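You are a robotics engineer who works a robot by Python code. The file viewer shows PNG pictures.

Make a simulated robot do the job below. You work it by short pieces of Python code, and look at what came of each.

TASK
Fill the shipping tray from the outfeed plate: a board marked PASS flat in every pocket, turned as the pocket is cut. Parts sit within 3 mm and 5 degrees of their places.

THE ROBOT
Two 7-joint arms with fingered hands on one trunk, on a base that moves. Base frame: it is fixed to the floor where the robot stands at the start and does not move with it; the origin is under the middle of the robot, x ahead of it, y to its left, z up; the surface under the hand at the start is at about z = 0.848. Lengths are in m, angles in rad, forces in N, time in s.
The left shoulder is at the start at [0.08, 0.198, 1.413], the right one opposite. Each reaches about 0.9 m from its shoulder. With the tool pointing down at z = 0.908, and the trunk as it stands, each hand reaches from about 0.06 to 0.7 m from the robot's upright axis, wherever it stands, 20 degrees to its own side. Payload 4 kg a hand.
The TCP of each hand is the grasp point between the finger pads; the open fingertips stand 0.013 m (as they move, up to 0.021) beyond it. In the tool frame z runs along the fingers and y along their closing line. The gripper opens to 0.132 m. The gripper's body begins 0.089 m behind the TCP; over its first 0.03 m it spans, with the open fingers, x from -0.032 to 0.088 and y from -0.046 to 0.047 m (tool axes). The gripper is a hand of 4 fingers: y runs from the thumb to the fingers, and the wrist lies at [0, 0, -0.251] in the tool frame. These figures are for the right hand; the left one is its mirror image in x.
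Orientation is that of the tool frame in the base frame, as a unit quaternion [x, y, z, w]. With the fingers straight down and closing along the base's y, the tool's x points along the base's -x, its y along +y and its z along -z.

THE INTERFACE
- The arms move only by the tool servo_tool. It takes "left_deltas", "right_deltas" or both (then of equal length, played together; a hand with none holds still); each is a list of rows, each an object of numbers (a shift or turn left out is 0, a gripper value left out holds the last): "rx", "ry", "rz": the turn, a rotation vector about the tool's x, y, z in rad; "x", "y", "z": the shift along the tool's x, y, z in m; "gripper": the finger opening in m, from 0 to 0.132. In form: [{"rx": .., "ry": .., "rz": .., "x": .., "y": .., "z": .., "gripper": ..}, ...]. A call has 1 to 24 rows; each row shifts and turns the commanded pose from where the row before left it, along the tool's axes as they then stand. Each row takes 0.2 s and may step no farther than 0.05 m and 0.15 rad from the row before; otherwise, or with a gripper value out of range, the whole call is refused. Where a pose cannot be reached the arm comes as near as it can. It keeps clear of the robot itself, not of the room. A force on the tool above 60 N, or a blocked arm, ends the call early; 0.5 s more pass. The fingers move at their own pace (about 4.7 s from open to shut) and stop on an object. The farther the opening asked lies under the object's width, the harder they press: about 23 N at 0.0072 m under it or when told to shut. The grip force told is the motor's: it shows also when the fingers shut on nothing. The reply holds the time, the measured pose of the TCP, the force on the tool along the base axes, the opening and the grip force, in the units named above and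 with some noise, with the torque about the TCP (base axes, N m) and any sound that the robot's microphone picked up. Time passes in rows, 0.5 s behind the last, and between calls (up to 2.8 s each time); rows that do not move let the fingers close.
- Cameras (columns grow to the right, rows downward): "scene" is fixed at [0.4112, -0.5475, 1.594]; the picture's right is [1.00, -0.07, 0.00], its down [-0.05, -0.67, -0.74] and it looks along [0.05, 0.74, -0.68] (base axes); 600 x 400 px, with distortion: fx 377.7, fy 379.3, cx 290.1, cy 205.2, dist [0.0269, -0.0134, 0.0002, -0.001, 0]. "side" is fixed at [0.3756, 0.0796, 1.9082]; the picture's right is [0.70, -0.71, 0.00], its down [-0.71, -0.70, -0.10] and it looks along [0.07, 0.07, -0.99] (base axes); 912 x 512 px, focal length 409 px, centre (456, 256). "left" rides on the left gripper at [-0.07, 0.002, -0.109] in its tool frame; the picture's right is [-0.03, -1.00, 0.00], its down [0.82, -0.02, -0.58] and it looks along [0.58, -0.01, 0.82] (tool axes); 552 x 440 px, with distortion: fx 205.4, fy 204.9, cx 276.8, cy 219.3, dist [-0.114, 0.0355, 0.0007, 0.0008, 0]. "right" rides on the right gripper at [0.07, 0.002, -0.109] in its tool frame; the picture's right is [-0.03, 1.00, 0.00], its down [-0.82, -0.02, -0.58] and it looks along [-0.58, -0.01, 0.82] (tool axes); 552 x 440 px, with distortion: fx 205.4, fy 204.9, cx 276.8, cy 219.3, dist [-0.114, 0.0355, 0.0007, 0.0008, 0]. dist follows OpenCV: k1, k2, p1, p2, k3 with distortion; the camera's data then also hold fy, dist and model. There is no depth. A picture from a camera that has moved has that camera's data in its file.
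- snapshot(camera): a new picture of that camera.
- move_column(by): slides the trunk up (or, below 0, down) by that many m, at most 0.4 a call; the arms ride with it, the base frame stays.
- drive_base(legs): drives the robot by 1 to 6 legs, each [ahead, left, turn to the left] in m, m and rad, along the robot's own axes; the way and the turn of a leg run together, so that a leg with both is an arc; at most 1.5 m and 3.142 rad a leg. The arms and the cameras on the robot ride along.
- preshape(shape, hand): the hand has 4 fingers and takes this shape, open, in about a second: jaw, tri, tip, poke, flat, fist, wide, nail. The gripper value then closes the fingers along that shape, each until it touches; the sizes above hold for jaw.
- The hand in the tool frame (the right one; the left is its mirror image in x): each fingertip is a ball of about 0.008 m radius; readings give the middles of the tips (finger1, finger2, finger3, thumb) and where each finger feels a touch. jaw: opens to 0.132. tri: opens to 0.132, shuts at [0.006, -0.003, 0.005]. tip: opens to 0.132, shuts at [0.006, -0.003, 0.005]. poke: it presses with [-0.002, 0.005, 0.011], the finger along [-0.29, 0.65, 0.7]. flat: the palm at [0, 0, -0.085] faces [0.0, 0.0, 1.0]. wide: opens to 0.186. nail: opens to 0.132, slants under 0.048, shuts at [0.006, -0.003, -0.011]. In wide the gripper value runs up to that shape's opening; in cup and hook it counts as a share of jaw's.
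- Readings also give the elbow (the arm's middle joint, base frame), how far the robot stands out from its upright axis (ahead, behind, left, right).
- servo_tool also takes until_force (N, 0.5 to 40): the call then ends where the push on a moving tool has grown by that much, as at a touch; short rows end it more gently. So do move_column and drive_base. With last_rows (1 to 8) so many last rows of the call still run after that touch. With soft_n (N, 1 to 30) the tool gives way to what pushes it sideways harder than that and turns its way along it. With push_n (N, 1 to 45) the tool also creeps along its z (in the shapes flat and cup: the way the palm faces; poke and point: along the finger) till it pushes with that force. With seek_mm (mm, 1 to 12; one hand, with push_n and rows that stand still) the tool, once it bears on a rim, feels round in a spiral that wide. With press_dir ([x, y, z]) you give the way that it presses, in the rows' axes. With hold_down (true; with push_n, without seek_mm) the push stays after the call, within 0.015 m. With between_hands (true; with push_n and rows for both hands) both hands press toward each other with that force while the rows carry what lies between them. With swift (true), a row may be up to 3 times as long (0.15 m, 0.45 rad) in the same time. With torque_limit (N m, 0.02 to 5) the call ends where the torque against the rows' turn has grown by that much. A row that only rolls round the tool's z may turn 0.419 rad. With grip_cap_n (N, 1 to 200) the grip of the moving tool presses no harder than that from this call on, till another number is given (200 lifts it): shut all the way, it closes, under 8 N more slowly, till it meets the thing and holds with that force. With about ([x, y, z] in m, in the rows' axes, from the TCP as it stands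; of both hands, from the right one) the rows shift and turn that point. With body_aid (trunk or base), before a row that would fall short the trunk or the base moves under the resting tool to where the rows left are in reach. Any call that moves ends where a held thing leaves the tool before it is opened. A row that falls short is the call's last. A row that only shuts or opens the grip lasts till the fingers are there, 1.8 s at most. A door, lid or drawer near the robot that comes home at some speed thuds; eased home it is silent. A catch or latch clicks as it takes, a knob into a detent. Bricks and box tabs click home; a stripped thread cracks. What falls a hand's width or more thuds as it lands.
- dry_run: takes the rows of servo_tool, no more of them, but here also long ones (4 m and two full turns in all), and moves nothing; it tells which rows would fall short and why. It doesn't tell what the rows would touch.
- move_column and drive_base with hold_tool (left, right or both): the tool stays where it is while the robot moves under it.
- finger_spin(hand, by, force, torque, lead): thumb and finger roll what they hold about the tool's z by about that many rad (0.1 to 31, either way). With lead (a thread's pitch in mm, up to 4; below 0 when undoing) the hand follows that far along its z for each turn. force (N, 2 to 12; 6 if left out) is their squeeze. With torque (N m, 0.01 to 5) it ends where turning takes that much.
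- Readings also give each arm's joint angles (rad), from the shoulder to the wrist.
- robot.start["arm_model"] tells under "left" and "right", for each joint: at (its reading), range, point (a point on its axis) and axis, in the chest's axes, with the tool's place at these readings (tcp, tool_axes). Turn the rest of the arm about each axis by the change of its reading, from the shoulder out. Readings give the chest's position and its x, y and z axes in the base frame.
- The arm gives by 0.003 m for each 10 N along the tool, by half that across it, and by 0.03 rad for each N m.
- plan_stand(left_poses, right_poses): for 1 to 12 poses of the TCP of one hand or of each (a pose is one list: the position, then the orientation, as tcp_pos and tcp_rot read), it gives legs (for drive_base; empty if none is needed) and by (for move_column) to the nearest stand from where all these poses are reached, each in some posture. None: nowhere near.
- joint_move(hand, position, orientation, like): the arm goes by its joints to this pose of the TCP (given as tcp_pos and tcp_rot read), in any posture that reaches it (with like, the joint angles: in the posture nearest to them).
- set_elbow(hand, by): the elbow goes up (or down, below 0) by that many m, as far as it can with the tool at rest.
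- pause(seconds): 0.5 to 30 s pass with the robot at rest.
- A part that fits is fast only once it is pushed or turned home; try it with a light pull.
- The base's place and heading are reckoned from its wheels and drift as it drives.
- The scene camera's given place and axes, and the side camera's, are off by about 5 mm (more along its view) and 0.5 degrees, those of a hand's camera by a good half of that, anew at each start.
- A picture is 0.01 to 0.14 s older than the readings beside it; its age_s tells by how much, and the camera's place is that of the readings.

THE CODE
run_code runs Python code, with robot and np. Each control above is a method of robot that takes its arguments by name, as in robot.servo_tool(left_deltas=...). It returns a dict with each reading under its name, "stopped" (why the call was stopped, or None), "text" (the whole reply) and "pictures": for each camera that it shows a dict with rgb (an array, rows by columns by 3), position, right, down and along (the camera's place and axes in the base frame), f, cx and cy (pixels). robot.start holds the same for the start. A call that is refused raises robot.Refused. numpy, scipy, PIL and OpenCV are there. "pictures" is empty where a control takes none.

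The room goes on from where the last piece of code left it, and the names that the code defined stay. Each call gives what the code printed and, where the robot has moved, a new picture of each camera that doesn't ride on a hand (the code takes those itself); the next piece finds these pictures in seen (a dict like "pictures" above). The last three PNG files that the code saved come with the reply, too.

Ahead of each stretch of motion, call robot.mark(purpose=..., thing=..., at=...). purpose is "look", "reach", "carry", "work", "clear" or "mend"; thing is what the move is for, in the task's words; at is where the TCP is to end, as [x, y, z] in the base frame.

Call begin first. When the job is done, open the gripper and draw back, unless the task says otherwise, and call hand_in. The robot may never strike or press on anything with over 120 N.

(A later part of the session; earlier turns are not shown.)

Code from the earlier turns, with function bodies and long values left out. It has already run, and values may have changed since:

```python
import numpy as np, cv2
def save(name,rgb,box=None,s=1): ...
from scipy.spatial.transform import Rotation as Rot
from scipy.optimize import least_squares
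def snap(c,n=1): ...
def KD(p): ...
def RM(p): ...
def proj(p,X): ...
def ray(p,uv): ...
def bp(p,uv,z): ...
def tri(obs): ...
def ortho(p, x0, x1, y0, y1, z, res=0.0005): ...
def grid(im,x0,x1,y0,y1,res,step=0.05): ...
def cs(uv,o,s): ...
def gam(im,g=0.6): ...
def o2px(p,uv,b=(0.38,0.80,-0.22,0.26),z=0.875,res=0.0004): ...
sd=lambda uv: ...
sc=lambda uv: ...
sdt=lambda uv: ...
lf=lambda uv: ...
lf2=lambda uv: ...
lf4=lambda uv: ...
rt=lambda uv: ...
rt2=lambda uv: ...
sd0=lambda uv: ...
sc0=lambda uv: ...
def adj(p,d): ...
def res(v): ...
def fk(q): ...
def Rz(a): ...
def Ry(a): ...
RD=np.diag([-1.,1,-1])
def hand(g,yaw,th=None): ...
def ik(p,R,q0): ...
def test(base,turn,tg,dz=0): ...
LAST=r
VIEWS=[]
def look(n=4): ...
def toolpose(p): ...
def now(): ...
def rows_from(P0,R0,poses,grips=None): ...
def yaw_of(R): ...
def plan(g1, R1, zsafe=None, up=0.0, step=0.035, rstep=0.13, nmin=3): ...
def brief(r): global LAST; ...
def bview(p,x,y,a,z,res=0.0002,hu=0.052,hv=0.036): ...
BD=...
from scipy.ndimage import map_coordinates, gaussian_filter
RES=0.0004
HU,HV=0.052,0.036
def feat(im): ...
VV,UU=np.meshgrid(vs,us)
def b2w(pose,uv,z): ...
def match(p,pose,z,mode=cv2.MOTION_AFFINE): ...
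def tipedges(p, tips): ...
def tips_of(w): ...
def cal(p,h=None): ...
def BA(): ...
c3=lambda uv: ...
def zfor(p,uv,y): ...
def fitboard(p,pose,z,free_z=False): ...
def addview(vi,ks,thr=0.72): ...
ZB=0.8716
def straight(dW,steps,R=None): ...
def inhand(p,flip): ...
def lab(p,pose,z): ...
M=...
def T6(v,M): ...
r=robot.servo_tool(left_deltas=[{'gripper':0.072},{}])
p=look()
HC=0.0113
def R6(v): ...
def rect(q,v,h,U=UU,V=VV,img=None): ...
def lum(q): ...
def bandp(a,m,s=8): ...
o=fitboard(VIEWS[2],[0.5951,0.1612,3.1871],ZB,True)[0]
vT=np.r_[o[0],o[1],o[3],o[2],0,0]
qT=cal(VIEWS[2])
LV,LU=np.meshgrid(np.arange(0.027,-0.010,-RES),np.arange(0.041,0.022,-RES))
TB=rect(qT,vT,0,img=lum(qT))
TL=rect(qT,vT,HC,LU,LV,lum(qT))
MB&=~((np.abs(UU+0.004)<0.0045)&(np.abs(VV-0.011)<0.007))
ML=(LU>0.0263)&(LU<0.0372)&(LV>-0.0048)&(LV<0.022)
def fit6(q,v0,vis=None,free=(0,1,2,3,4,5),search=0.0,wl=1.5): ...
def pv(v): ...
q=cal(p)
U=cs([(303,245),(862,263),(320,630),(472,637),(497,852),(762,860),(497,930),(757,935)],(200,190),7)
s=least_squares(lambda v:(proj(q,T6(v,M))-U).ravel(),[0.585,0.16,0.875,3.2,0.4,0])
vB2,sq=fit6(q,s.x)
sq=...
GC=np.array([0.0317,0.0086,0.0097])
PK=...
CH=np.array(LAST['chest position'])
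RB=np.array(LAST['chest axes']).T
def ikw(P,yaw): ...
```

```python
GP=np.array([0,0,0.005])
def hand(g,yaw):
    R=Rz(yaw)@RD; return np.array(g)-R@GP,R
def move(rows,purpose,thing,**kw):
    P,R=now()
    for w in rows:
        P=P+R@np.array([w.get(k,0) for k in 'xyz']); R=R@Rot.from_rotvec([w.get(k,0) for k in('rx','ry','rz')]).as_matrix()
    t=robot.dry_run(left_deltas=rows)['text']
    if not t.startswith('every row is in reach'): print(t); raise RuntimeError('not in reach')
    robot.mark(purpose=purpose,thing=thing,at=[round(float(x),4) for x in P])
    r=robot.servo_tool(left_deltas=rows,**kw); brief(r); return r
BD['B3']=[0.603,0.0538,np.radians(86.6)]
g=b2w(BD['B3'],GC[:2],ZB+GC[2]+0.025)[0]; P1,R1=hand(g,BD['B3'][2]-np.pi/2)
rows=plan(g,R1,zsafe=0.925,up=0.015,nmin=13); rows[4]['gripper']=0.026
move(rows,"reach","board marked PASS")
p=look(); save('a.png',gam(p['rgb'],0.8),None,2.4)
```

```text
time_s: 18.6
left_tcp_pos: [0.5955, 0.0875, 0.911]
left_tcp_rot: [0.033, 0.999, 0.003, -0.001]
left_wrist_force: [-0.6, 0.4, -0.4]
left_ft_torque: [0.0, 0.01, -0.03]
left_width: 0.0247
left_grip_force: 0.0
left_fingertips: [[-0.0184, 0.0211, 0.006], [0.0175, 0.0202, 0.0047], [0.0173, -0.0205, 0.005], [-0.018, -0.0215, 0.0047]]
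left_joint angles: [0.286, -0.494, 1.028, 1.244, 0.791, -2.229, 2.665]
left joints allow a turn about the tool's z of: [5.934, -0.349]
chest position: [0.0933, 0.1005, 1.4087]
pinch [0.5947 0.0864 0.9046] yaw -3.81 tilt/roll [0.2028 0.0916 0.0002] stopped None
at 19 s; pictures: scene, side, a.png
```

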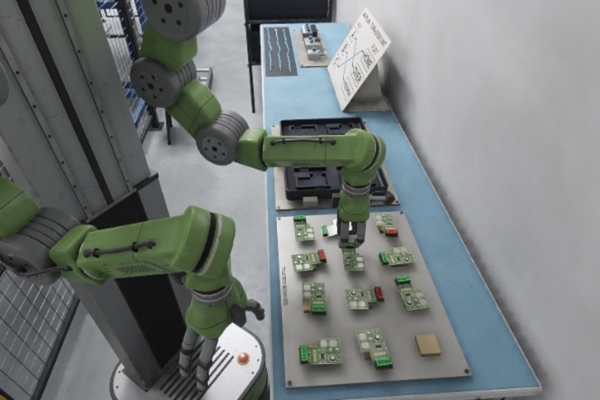

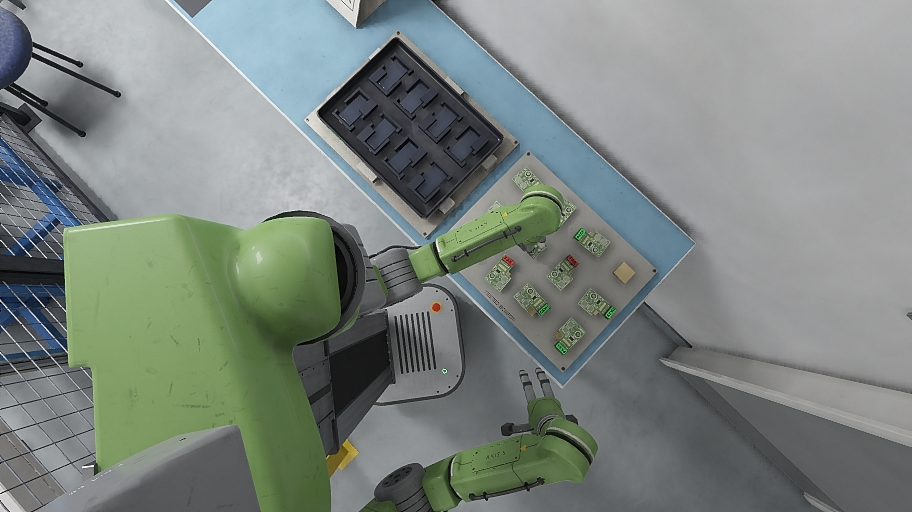

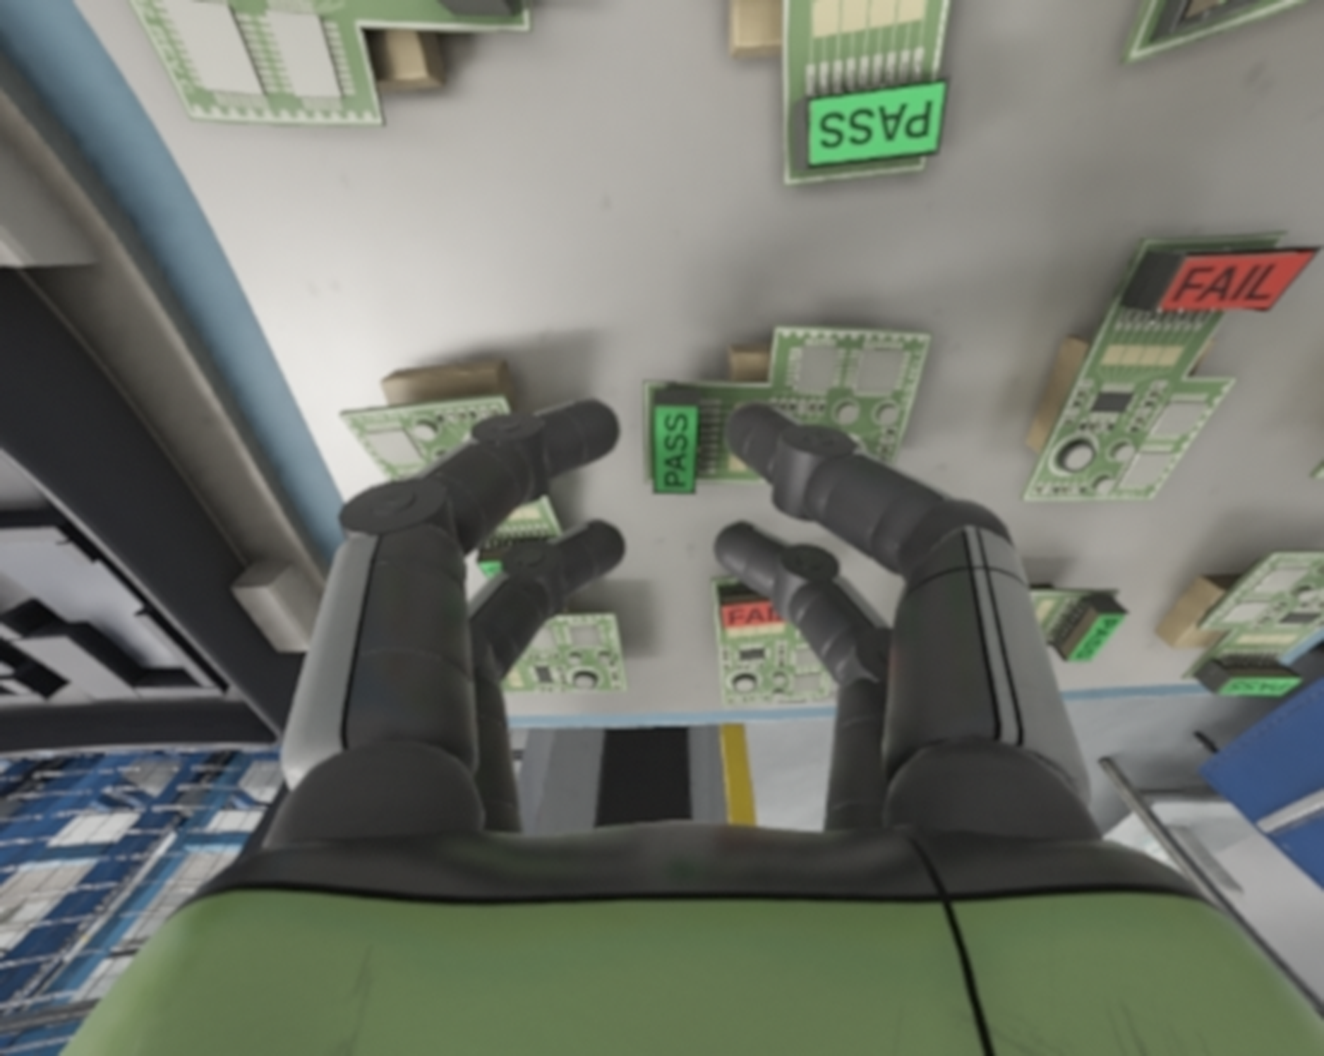

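```python
def disk(r): return cv2.getStructuringElement(cv2.MORPH_ELLIPSE,(2*r+1,2*r+1))
def vismask(p,thr=95):
    a=gaussian_filter(p['rgb'],(0.7,0.7,0)); d=((a.max(2)<thr)&(a[...,1]-(a[...,0]+a[...,2])/2<9)).astype(np.uint8)
    d=cv2.morphologyEx(cv2.morphologyEx(d,cv2.MORPH_CLOSE,disk(2)),cv2.MORPH_OPEN,disk(7))
    return cv2.dilate(d,disk(3))==0
q=cal(p); vm=vismask(p)
v0=np.r_[BD['B3'][:2],ZB,BD['B3'][2],0,0]
for fr in [(0,1,2,3,4,5),(0,1,2,3),(0,1,3)]:
    v_,sq=fit6(q,v0,vm,fr); print(pv(v_),sq,T6(v_,GC))
v4,sq=fit6(q,np.r_[0.708,0.05,ZB,np.radians(184.9),0,0],vm,(0,1,2,3)); print(pv(v4),sq)
v_,sq=fit6(q,v0,vm,(0,1,2,3))
def outl(im,v_=None,s=1):
    im=np.ascontiguousarray(cv2.resize(im.astype(np.uint8),None,fx=s,fy=s,interpolation=cv2.INTER_CUBIC))
    for poly in [OUT,CON]:
        pts=np.c_[((HV-poly[:,1])/RES+0.5)*s-0.5,((HU-poly[:,0])/RES+0.5)*s-0.5]
        cv2.polylines(im,[np.round(pts*16).astype(np.int32)],True,(255,0,0),1,cv2.LINE_AA,4)
    return im
OUT=np.array([[-0.042,-0.026],[-0.042,0.026],[0.042,0.026],[0.042,-0.009],[0.0035,-0.009],[0.0035,-0.026]])
CON=np.array([[0.0255,-0.0068],[0.0255,0.024],[0.038,0.024],[0.038,-0.0068]])
save('a.png',np.hstack([outl(rect(q,v_,0)*(0.5+0.5*rect(q,v_,0,img=vm*1.0))[...,None],s=3),outl(rect(q,v_,HC),s=3)]))
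save('b.png',np.hstack([outl(rect(q,v4,0),s=4),outl(rect(q,v4,HC),s=4)])[:600])
```

```text
[0.6039 0.0525 0.8726] [86.81  1.04 -0.48] (np.float64(0.85), np.float64(0.95), 5377) [0.597  0.0848 0.8816]
[0.6041 0.0527 0.8731] [86.32  0.    0.  ] (np.float64(0.84), np.float64(0.95), 5408) [0.5976 0.0848 0.8828]
[0.6035 0.0525 0.8716] [86.42  0.    0.  ] (np.float64(0.79), np.float64(0.94), 5365) [0.5969 0.0847 0.8813]
[0.7072 0.0473 0.8678] [185.06   0.     0.  ] (np.float64(0.61), np.float64(0.89), 1894)
at 19 s; pictures: a.png, b.png
```

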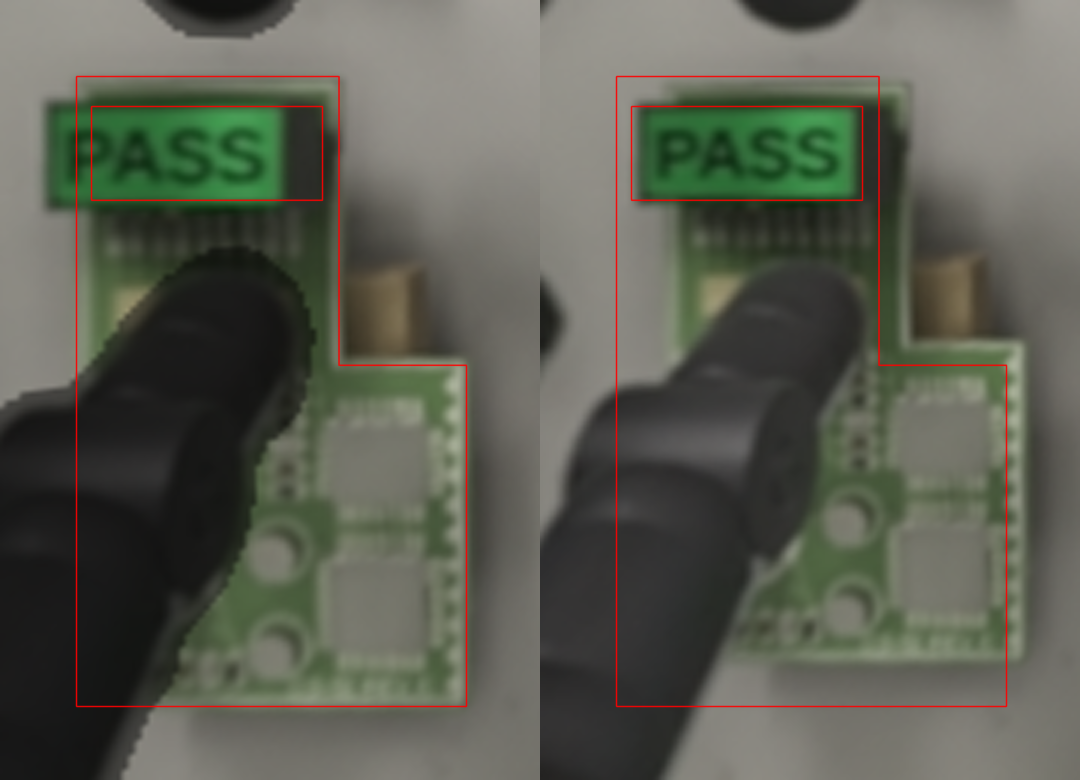

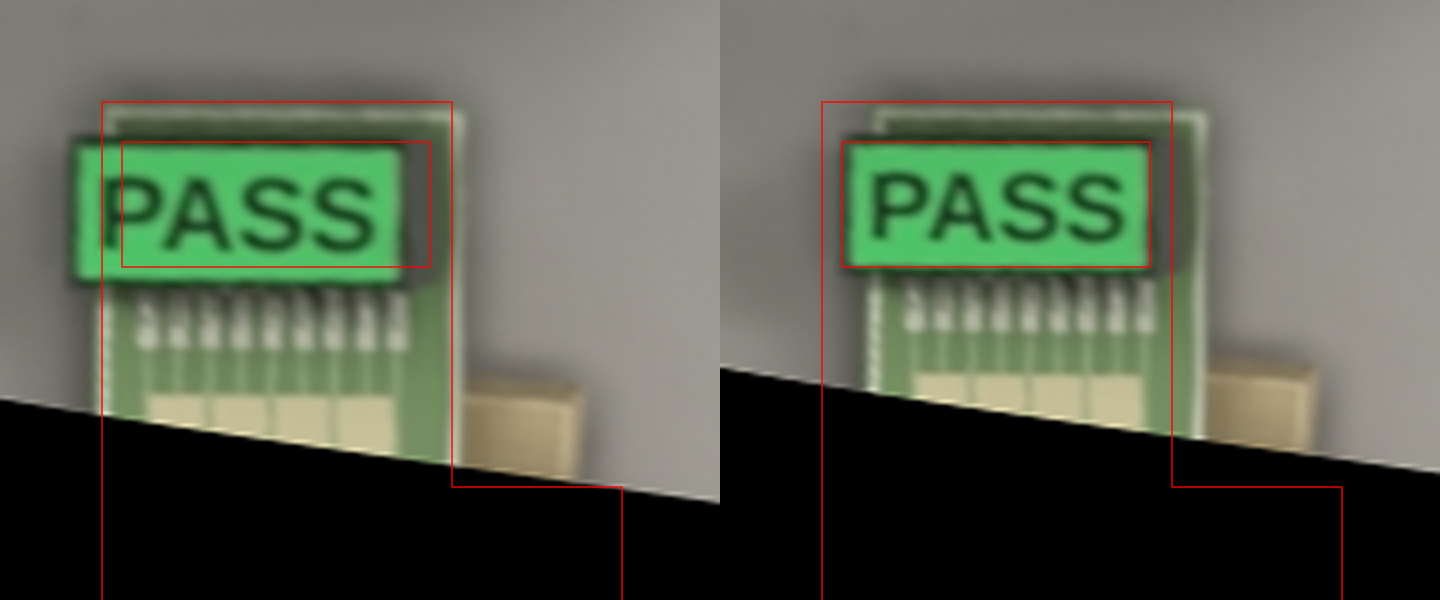

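```python
for HC in [0.0105,0.0113,0.012,0.0128]:
    TL=rect(qT,vT,HC,LU,LV,lum(qT)); out=[]
    for pp,k in [(VIEWS[0],'B3'),(VIEWS[0],'B6'),(VIEWS[1],'B4'),(VIEWS[2],'B4'),(p,'B3')]:
        v_,sq=fit6(cal(pp),np.r_[BD[k][:2],ZB,BD[k][2],0,0],vismask(pp),(0,1,2,3)); out.append((float(sq[0]),float(sq[1]),round(float(v_[2]),4)))
    print(HC,out)
HC=0.0113; TL=rect(qT,vT,HC,LU,LV,lum(qT))
v_,sq=fit6(q,np.r_[0.6037,0.0526,0.8722,np.radians(86.4),0,0],vm,(0,1,3))
g=T6(v_,GC); P1,R1=hand(g,v_[3]-np.pi/2); print(g)
move(plan(g,R1,step=0.012,nmin=4),"reach","board marked PASS")
p=look(); q=cal(p); vm=vismask(p); save('a.png',gam(p['rgb'],0.7),(190,120,430,290),5.5)
for fr in [(0,1,2,3,4,5),(0,1,2,3)]:
    v2,sq=fit6(q,v_,vm,fr); P,R=toolpose(p); print(pv(v2),sq,'pinch in board',R6(v2).T@(P+R@GP-v2[:3]))
```

```text
0.0105 [(0.88, 0.93, 0.8714), (0.82, 0.91, 0.8713), (0.84, 0.95, 0.8717), (0.81, 0.96, 0.8713), (0.84, 0.96, 0.8726)]
0.0113 [(0.88, 0.93, 0.8718), (0.82, 0.93, 0.8714), (0.84, 0.94, 0.8727), (0.81, 0.96, 0.872), (0.84, 0.95, 0.8731)]
0.012 [(0.88, 0.93, 0.8722), (0.82, 0.93, 0.8716), (0.82, 0.84, 0.8732), (0.78, 0.81, 0.8723), (0.82, 0.91, 0.8735)]
0.0128 [(0.87, 0.91, 0.8725), (0.81, 0.91, 0.8717), (0.82, 0.46, 0.8729), (0.81, 0.19, 0.872), (0.78, 0.84, 0.8739)]
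[0.5972 0.0847 0.8819]
time_s: 19.7
left_tcp_pos: [0.5994, 0.085, 0.8896]
left_tcp_rot: [0.034, 0.999, 0.001, -0.001]
left_wrist_force: [-0.3, 0.2, 2.8]
left_ft_torque: [-0.01, 0.01, 0.0]
left_width: 0.0248
left_grip_force: 0.1
left_fingertips: [[-0.0184, 0.0211, 0.006], [0.0175, 0.0202, 0.0047], [0.0185, -0.0194, 0.0053], [-0.018, -0.0215, 0.0047]]
left_touch: [-, -, [0.0151, -0.0199, 0.015], [-0.0161, -0.0231, 0.0131]]
left_joint angles: [0.284, -0.456, 0.965, 1.218, 0.742, -2.145, 2.616]
left joints allow a turn about the tool's z of: [5.76, -0.349]
chest position: [0.093, 0.1006, 1.4088]
pinch [0.5974 0.0852 0.8821] yaw -3.67 tilt/roll [0.1294 0.0187 0.    ] stopped None
[0.6034 0.0536 0.871 ] [86.76  0.6  -1.14] (np.float64(0.87), np.float64(0.92), 3564) pinch in board [0.0311 0.0076 0.0116]
[0.6035 0.0537 0.8713] [86.35  0.    0.  ] (np.float64(0.86), np.float64(0.92), 3516) pinch in board [0.0311 0.0081 0.0108]
at 20 s; pictures: scene, side, a.png
```

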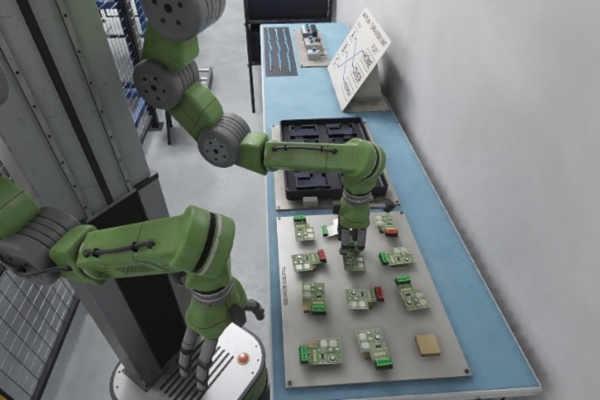

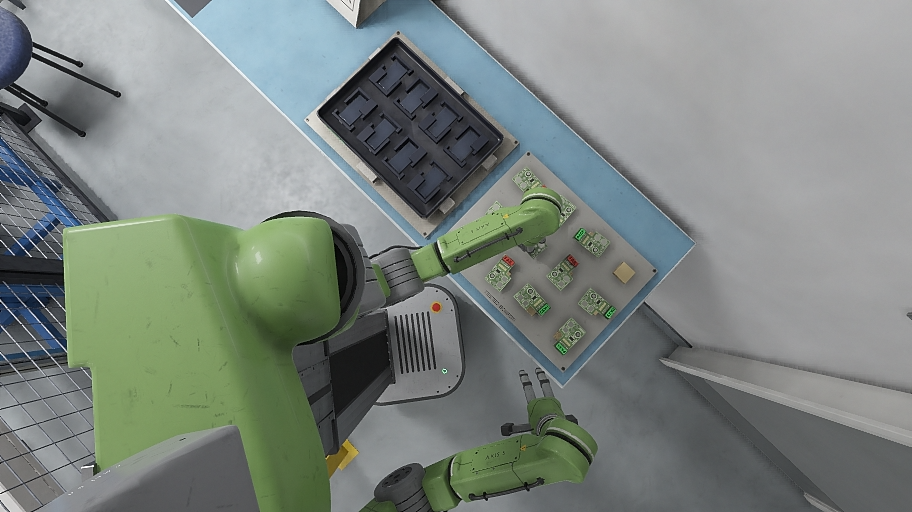

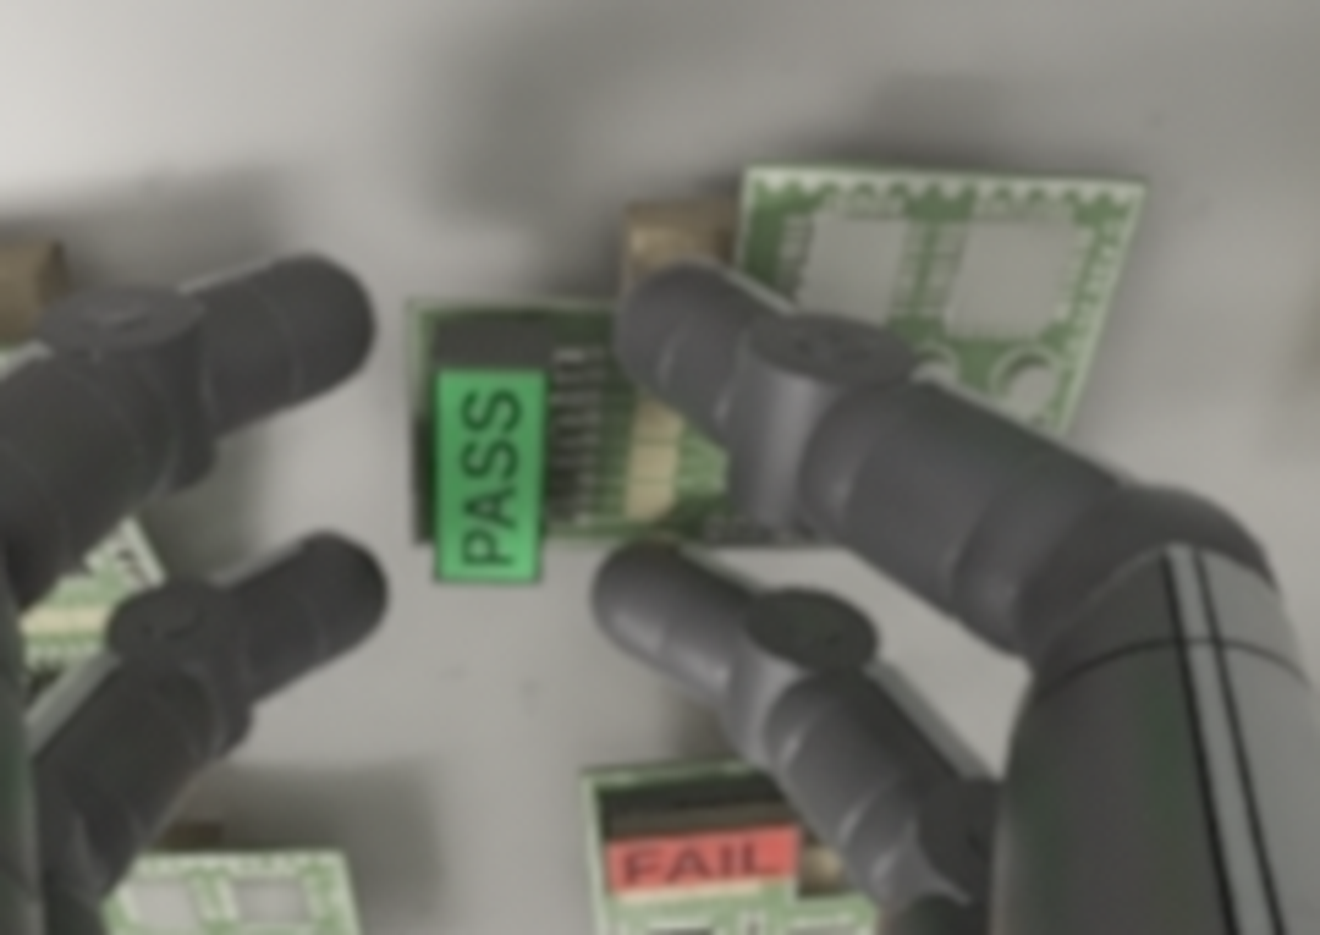

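```python
HC=0.011; TL=rect(qT,vT,HC,LU,LV,lum(qT))
r=move([{'z':-0.0005},{'gripper':0.0},{},{}],"reach","board marked PASS",grip_cap_n=8)
p=look(); q=cal(p); vm=vismask(p); save('a.png',gam(p['rgb'],0.7),(190,120,430,290),5.5)
for fr in [(0,1,2,3,4,5),(0,1,2,3)]:
    v2,sq=fit6(q,v_,vm,fr); P,R=toolpose(p); print(pv(v2),sq,'pinch in board',R6(v2).T@(P+R@GP-v2[:3]))
```

```text
time_s: 21.4
left_tcp_pos: [0.598, 0.0874, 0.8891]
left_tcp_rot: [0.034, 0.999, 0.002, -0.001]
left_wrist_force: [-0.4, 0.1, 1.9]
left_mean force: [0.06, 0.31, 2.19]
left_ft_torque: [-0.03, -0.04, -0.03]
left_width: 0.0081
left_grip_force: 8.0
left_fingertips: [[-0.018, 0.0116, 0.0051], [0.0184, 0.0112, 0.005], [0.0184, -0.0107, 0.0044], [-0.0189, -0.0103, 0.0055]]
left_touch: [[-0.0158, 0.008, 0.005], [0.0147, 0.0067, 0.0049], [0.0152, -0.0067, 0.0066], [-0.0163, -0.0082, 0.006]]
left_joint angles: [0.286, -0.457, 0.963, 1.22, 0.74, -2.143, 2.615]
left joints allow a turn about the tool's z of: [5.76, -0.349]
chest position: [0.0928, 0.1007, 1.4087]
pinch [0.5975 0.0859 0.8816] yaw -3.68 tilt/roll [ 0.1695 -0.0783 -0.0001] stopped None
[0.6042 0.0542 0.8711] [87.64  0.52 -0.52] (np.float64(0.86), np.float64(0.93), 3084) pinch in board [0.0313 0.0079 0.0108]
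[0.6043 0.0542 0.8713] [87.32  0.    0.  ] (np.float64(0.85), np.float64(0.92), 3051) pinch in board [0.0313 0.0083 0.0103]
at 21 s; pictures: scene, side, a.png
```

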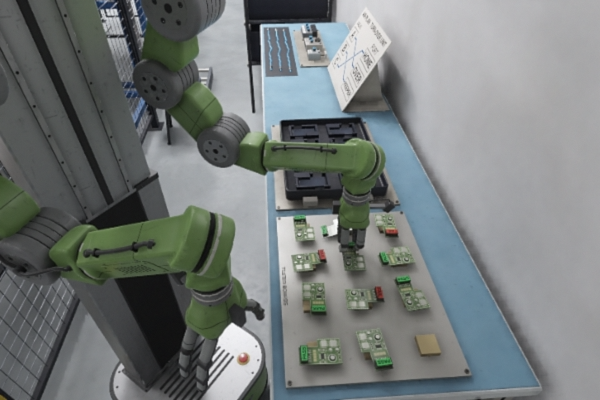

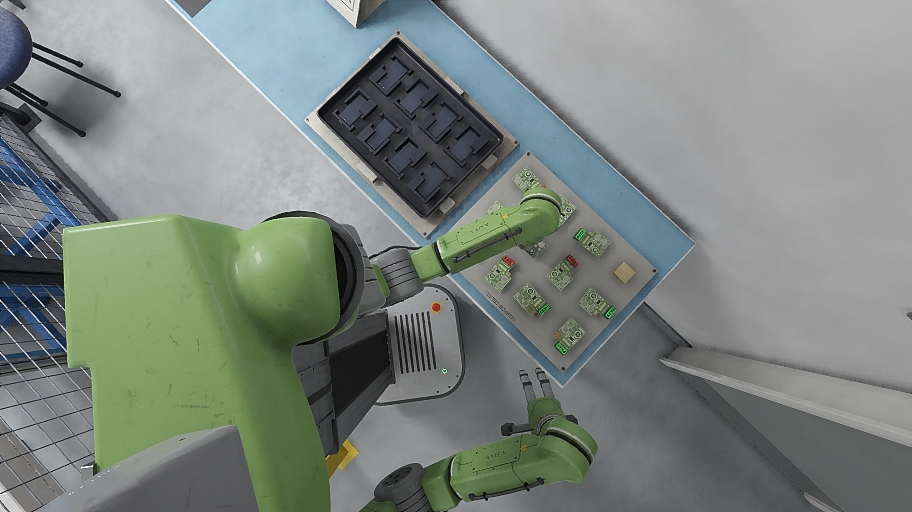

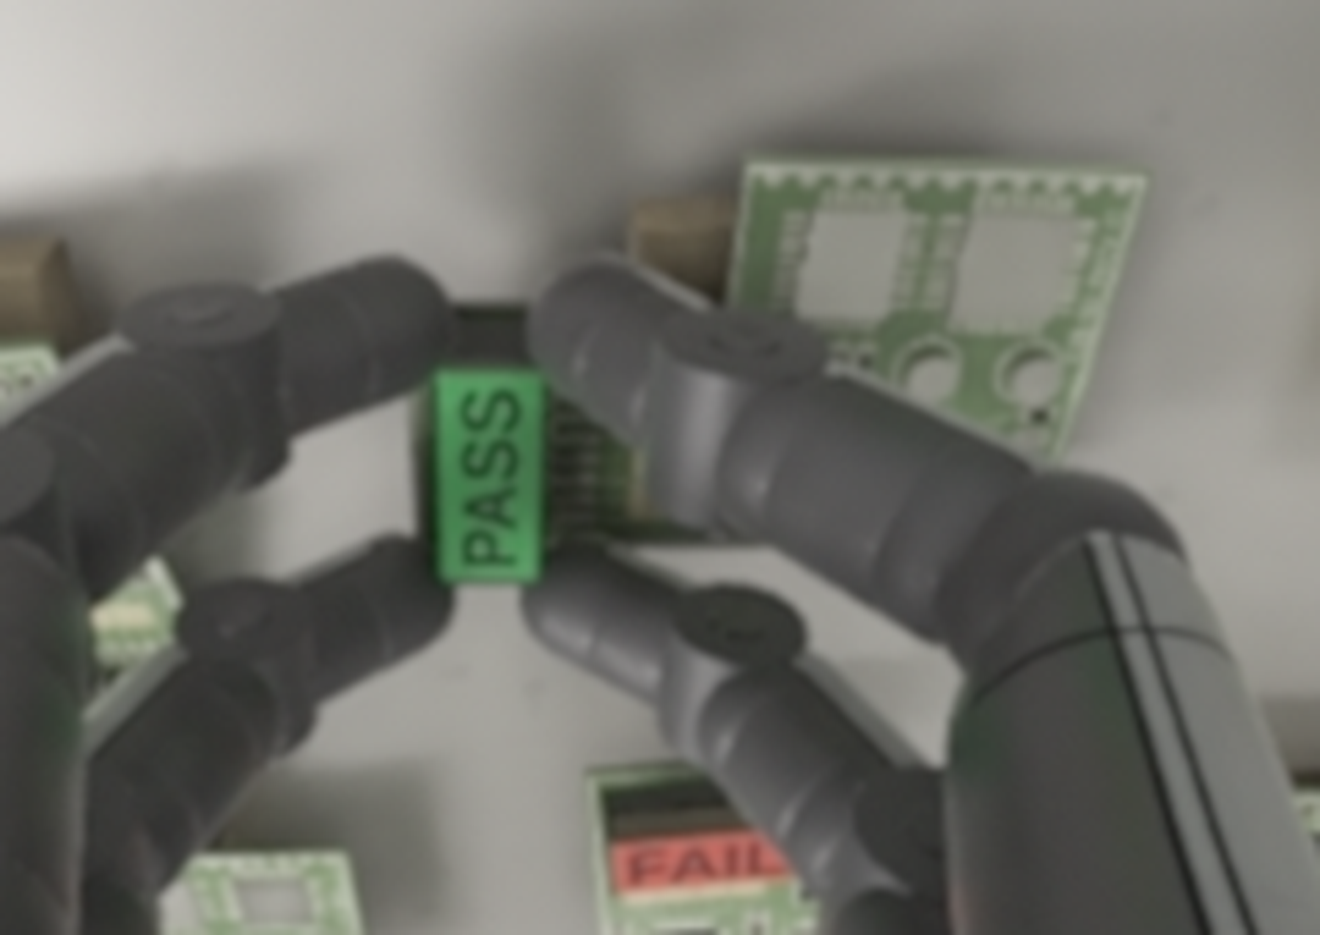

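```python
def rel(p,v):
    P,R=toolpose(p); return R.T@(v[:3]-P),R.T@R6(v)
def unrel(p,h):
    P,R=toolpose(p); return np.r_[P+R@h[0],Rot.from_matrix(R@h[1]).as_euler('ZYX')]
H=rel(p,v2)
def held(p,H):
    q=cal(p); v,sq=fit6(q,unrel(p,H),VM); P,R=toolpose(p)
    print('held',pv(v),sq,'pinch in board',R6(v).T@(P+R@GP-v[:3])); return v,rel(p,v)
VM=vm
r=move(straight([0,0,0.015],[3,6,6]),"carry","board marked PASS")
p=look(); save('a.png',gam(p['rgb'],0.7),(190,120,430,290),5.5); v,H1=held(p,H)
```

```text
time_s: 22.4
left_tcp_pos: [0.597, 0.0875, 0.9035]
left_tcp_rot: [0.034, 0.999, 0.002, -0.001]
left_wrist_force: [-0.5, -0.1, -0.4]
left_ft_torque: [-0.02, 0.01, 0.04]
left_width: 0.0081
left_grip_force: 7.6
left_fingertips: [[-0.018, 0.0116, 0.0051], [0.0184, 0.0112, 0.005], [0.0184, -0.0107, 0.0044], [-0.0189, -0.0103, 0.0055]]
left_touch: [[-0.0167, 0.0081, 0.0045], [0.0147, 0.0082, 0.0042], [0.0143, -0.0074, 0.0049], [-0.0156, -0.0072, 0.0047]]
left_joint angles: [0.284, -0.48, 1.012, 1.227, 0.771, -2.196, 2.646]
left joints allow a turn about the tool's z of: [5.934, -0.349]
chest position: [0.0929, 0.1006, 1.4087]
pinch [0.5968 0.085  0.8972] yaw -3.66 tilt/roll [0.1983 0.0711 0.0001] stopped None
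held [0.6034 0.0532 0.8864] [87.41  0.05 -0.35] (np.float64(0.85), np.float64(0.92), 3075) pinch in board [0.0314 0.0079 0.0108]
at 22 s; pictures: scene, side, a.png
```

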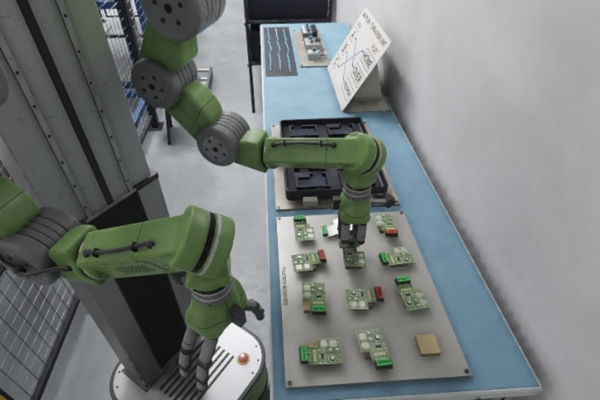

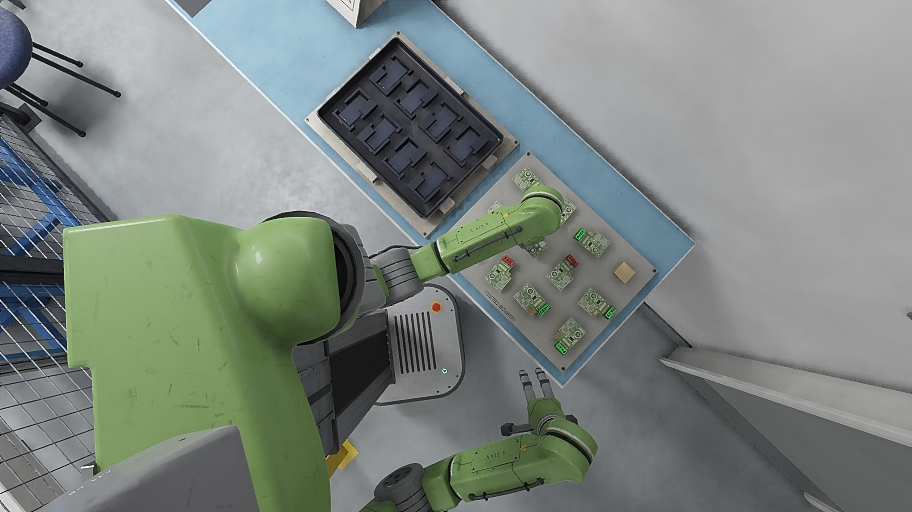

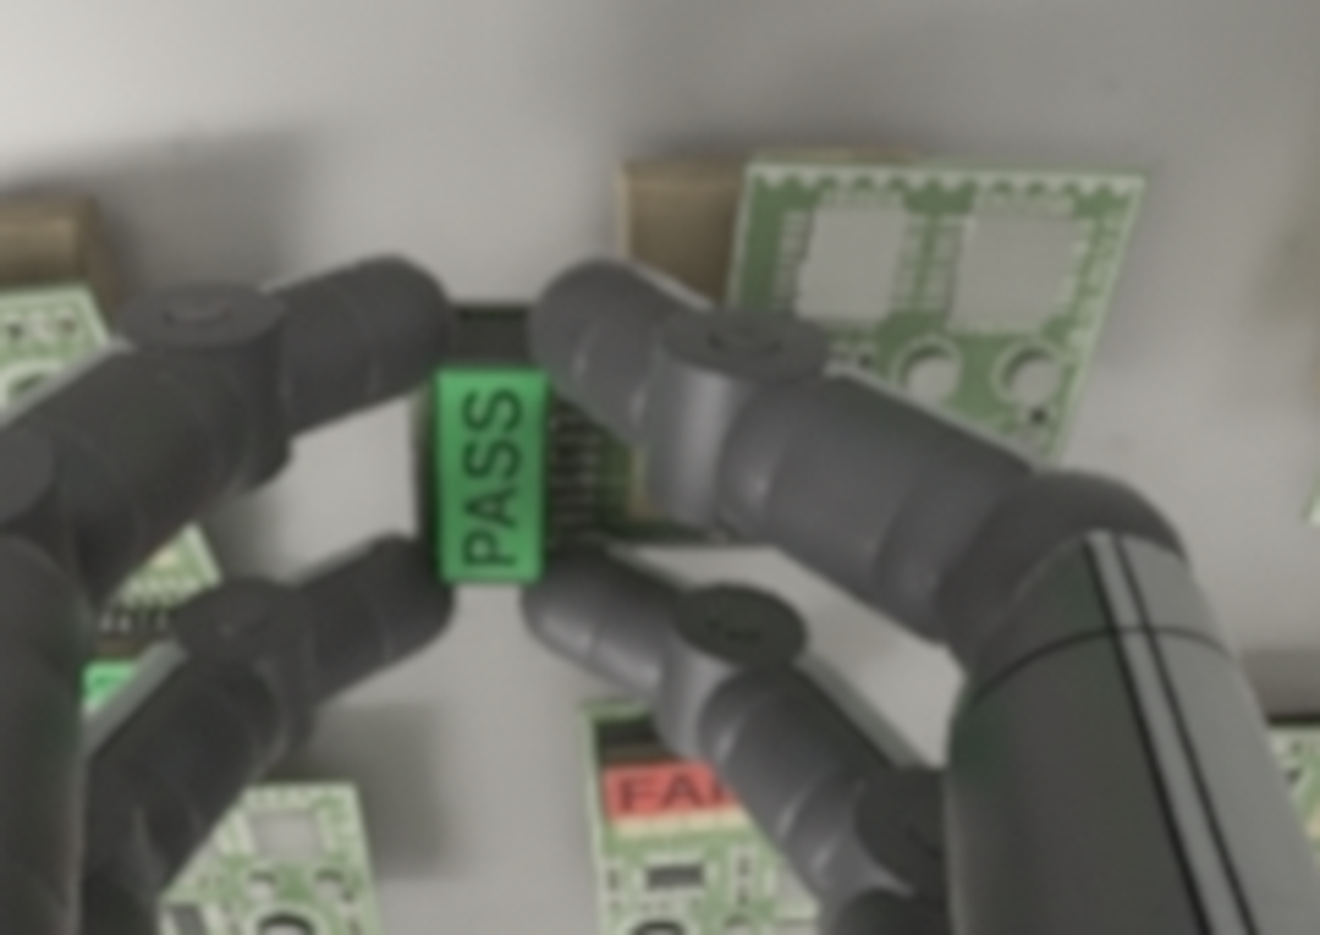

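```python
H=H1; ZW=0.887
def tool_for(v,H):
    R=R6(v)@H[1].T; P=v[:3]-R@H[0]; return P+R@GP,R
def pocket_pose(k,z,pitch=0): return np.r_[PK[k][:2],z,PK[k][2],pitch,0]
for k in PK: PK[k][2]+=0.01
g,R1=tool_for(pocket_pose('F3',ZW+0.016,np.radians(-2)),H)
move(plan(g,R1,zsafe=0.96),"carry","board marked PASS")
p=look(6); v,H1=held(p,H); save('a.png',gam(p['rgb'],0.7),None,2.4)
b=(0.50,0.78,0.37,0.68); save('b.png',grid(gam(ortho(cal(p),*b,ZW,0.00025),0.7),*b,0.00025))
```

```text
time_s: 26.3
left_tcp_pos: [0.6959, 0.5391, 0.9221]
left_tcp_rot: [0.709, 0.705, 0.014, 0.01]
left_wrist_force: [0.2, 0.7, 0.1]
left_ft_torque: [0.0, 0.0, -0.01]
left_width: 0.008
left_grip_force: 8.7
left_fingertips: [[-0.018, 0.0116, 0.0051], [0.0184, 0.0112, 0.005], [0.0184, -0.0107, 0.0044], [-0.0189, -0.0103, 0.0055]]
left_touch: [[-0.0162, 0.0077, 0.0047], [0.0149, 0.007, 0.0052], [0.0145, -0.007, 0.0057], [-0.0158, -0.0068, 0.0049]]
left_joint angles: [1.323, 0.454, 0.344, 0.93, 0.728, -2.093, 0.038]
left joints allow a turn about the tool's z of: [2.967, -2.967]
chest position: [0.0937, 0.1023, 1.4053]
pinch [0.6962 0.539  0.9163] yaw -90.32 tilt/roll [1.8098 0.3784 0.006 ] stopped None
held [0.6652 0.531  0.9044] [ 0.52 -1.64  0.65] (np.float64(0.75), np.float64(0.95), 3005) pinch in board [0.0314 0.0079 0.0109]
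at 26 s; pictures: scene, side, a.png, b.png
```

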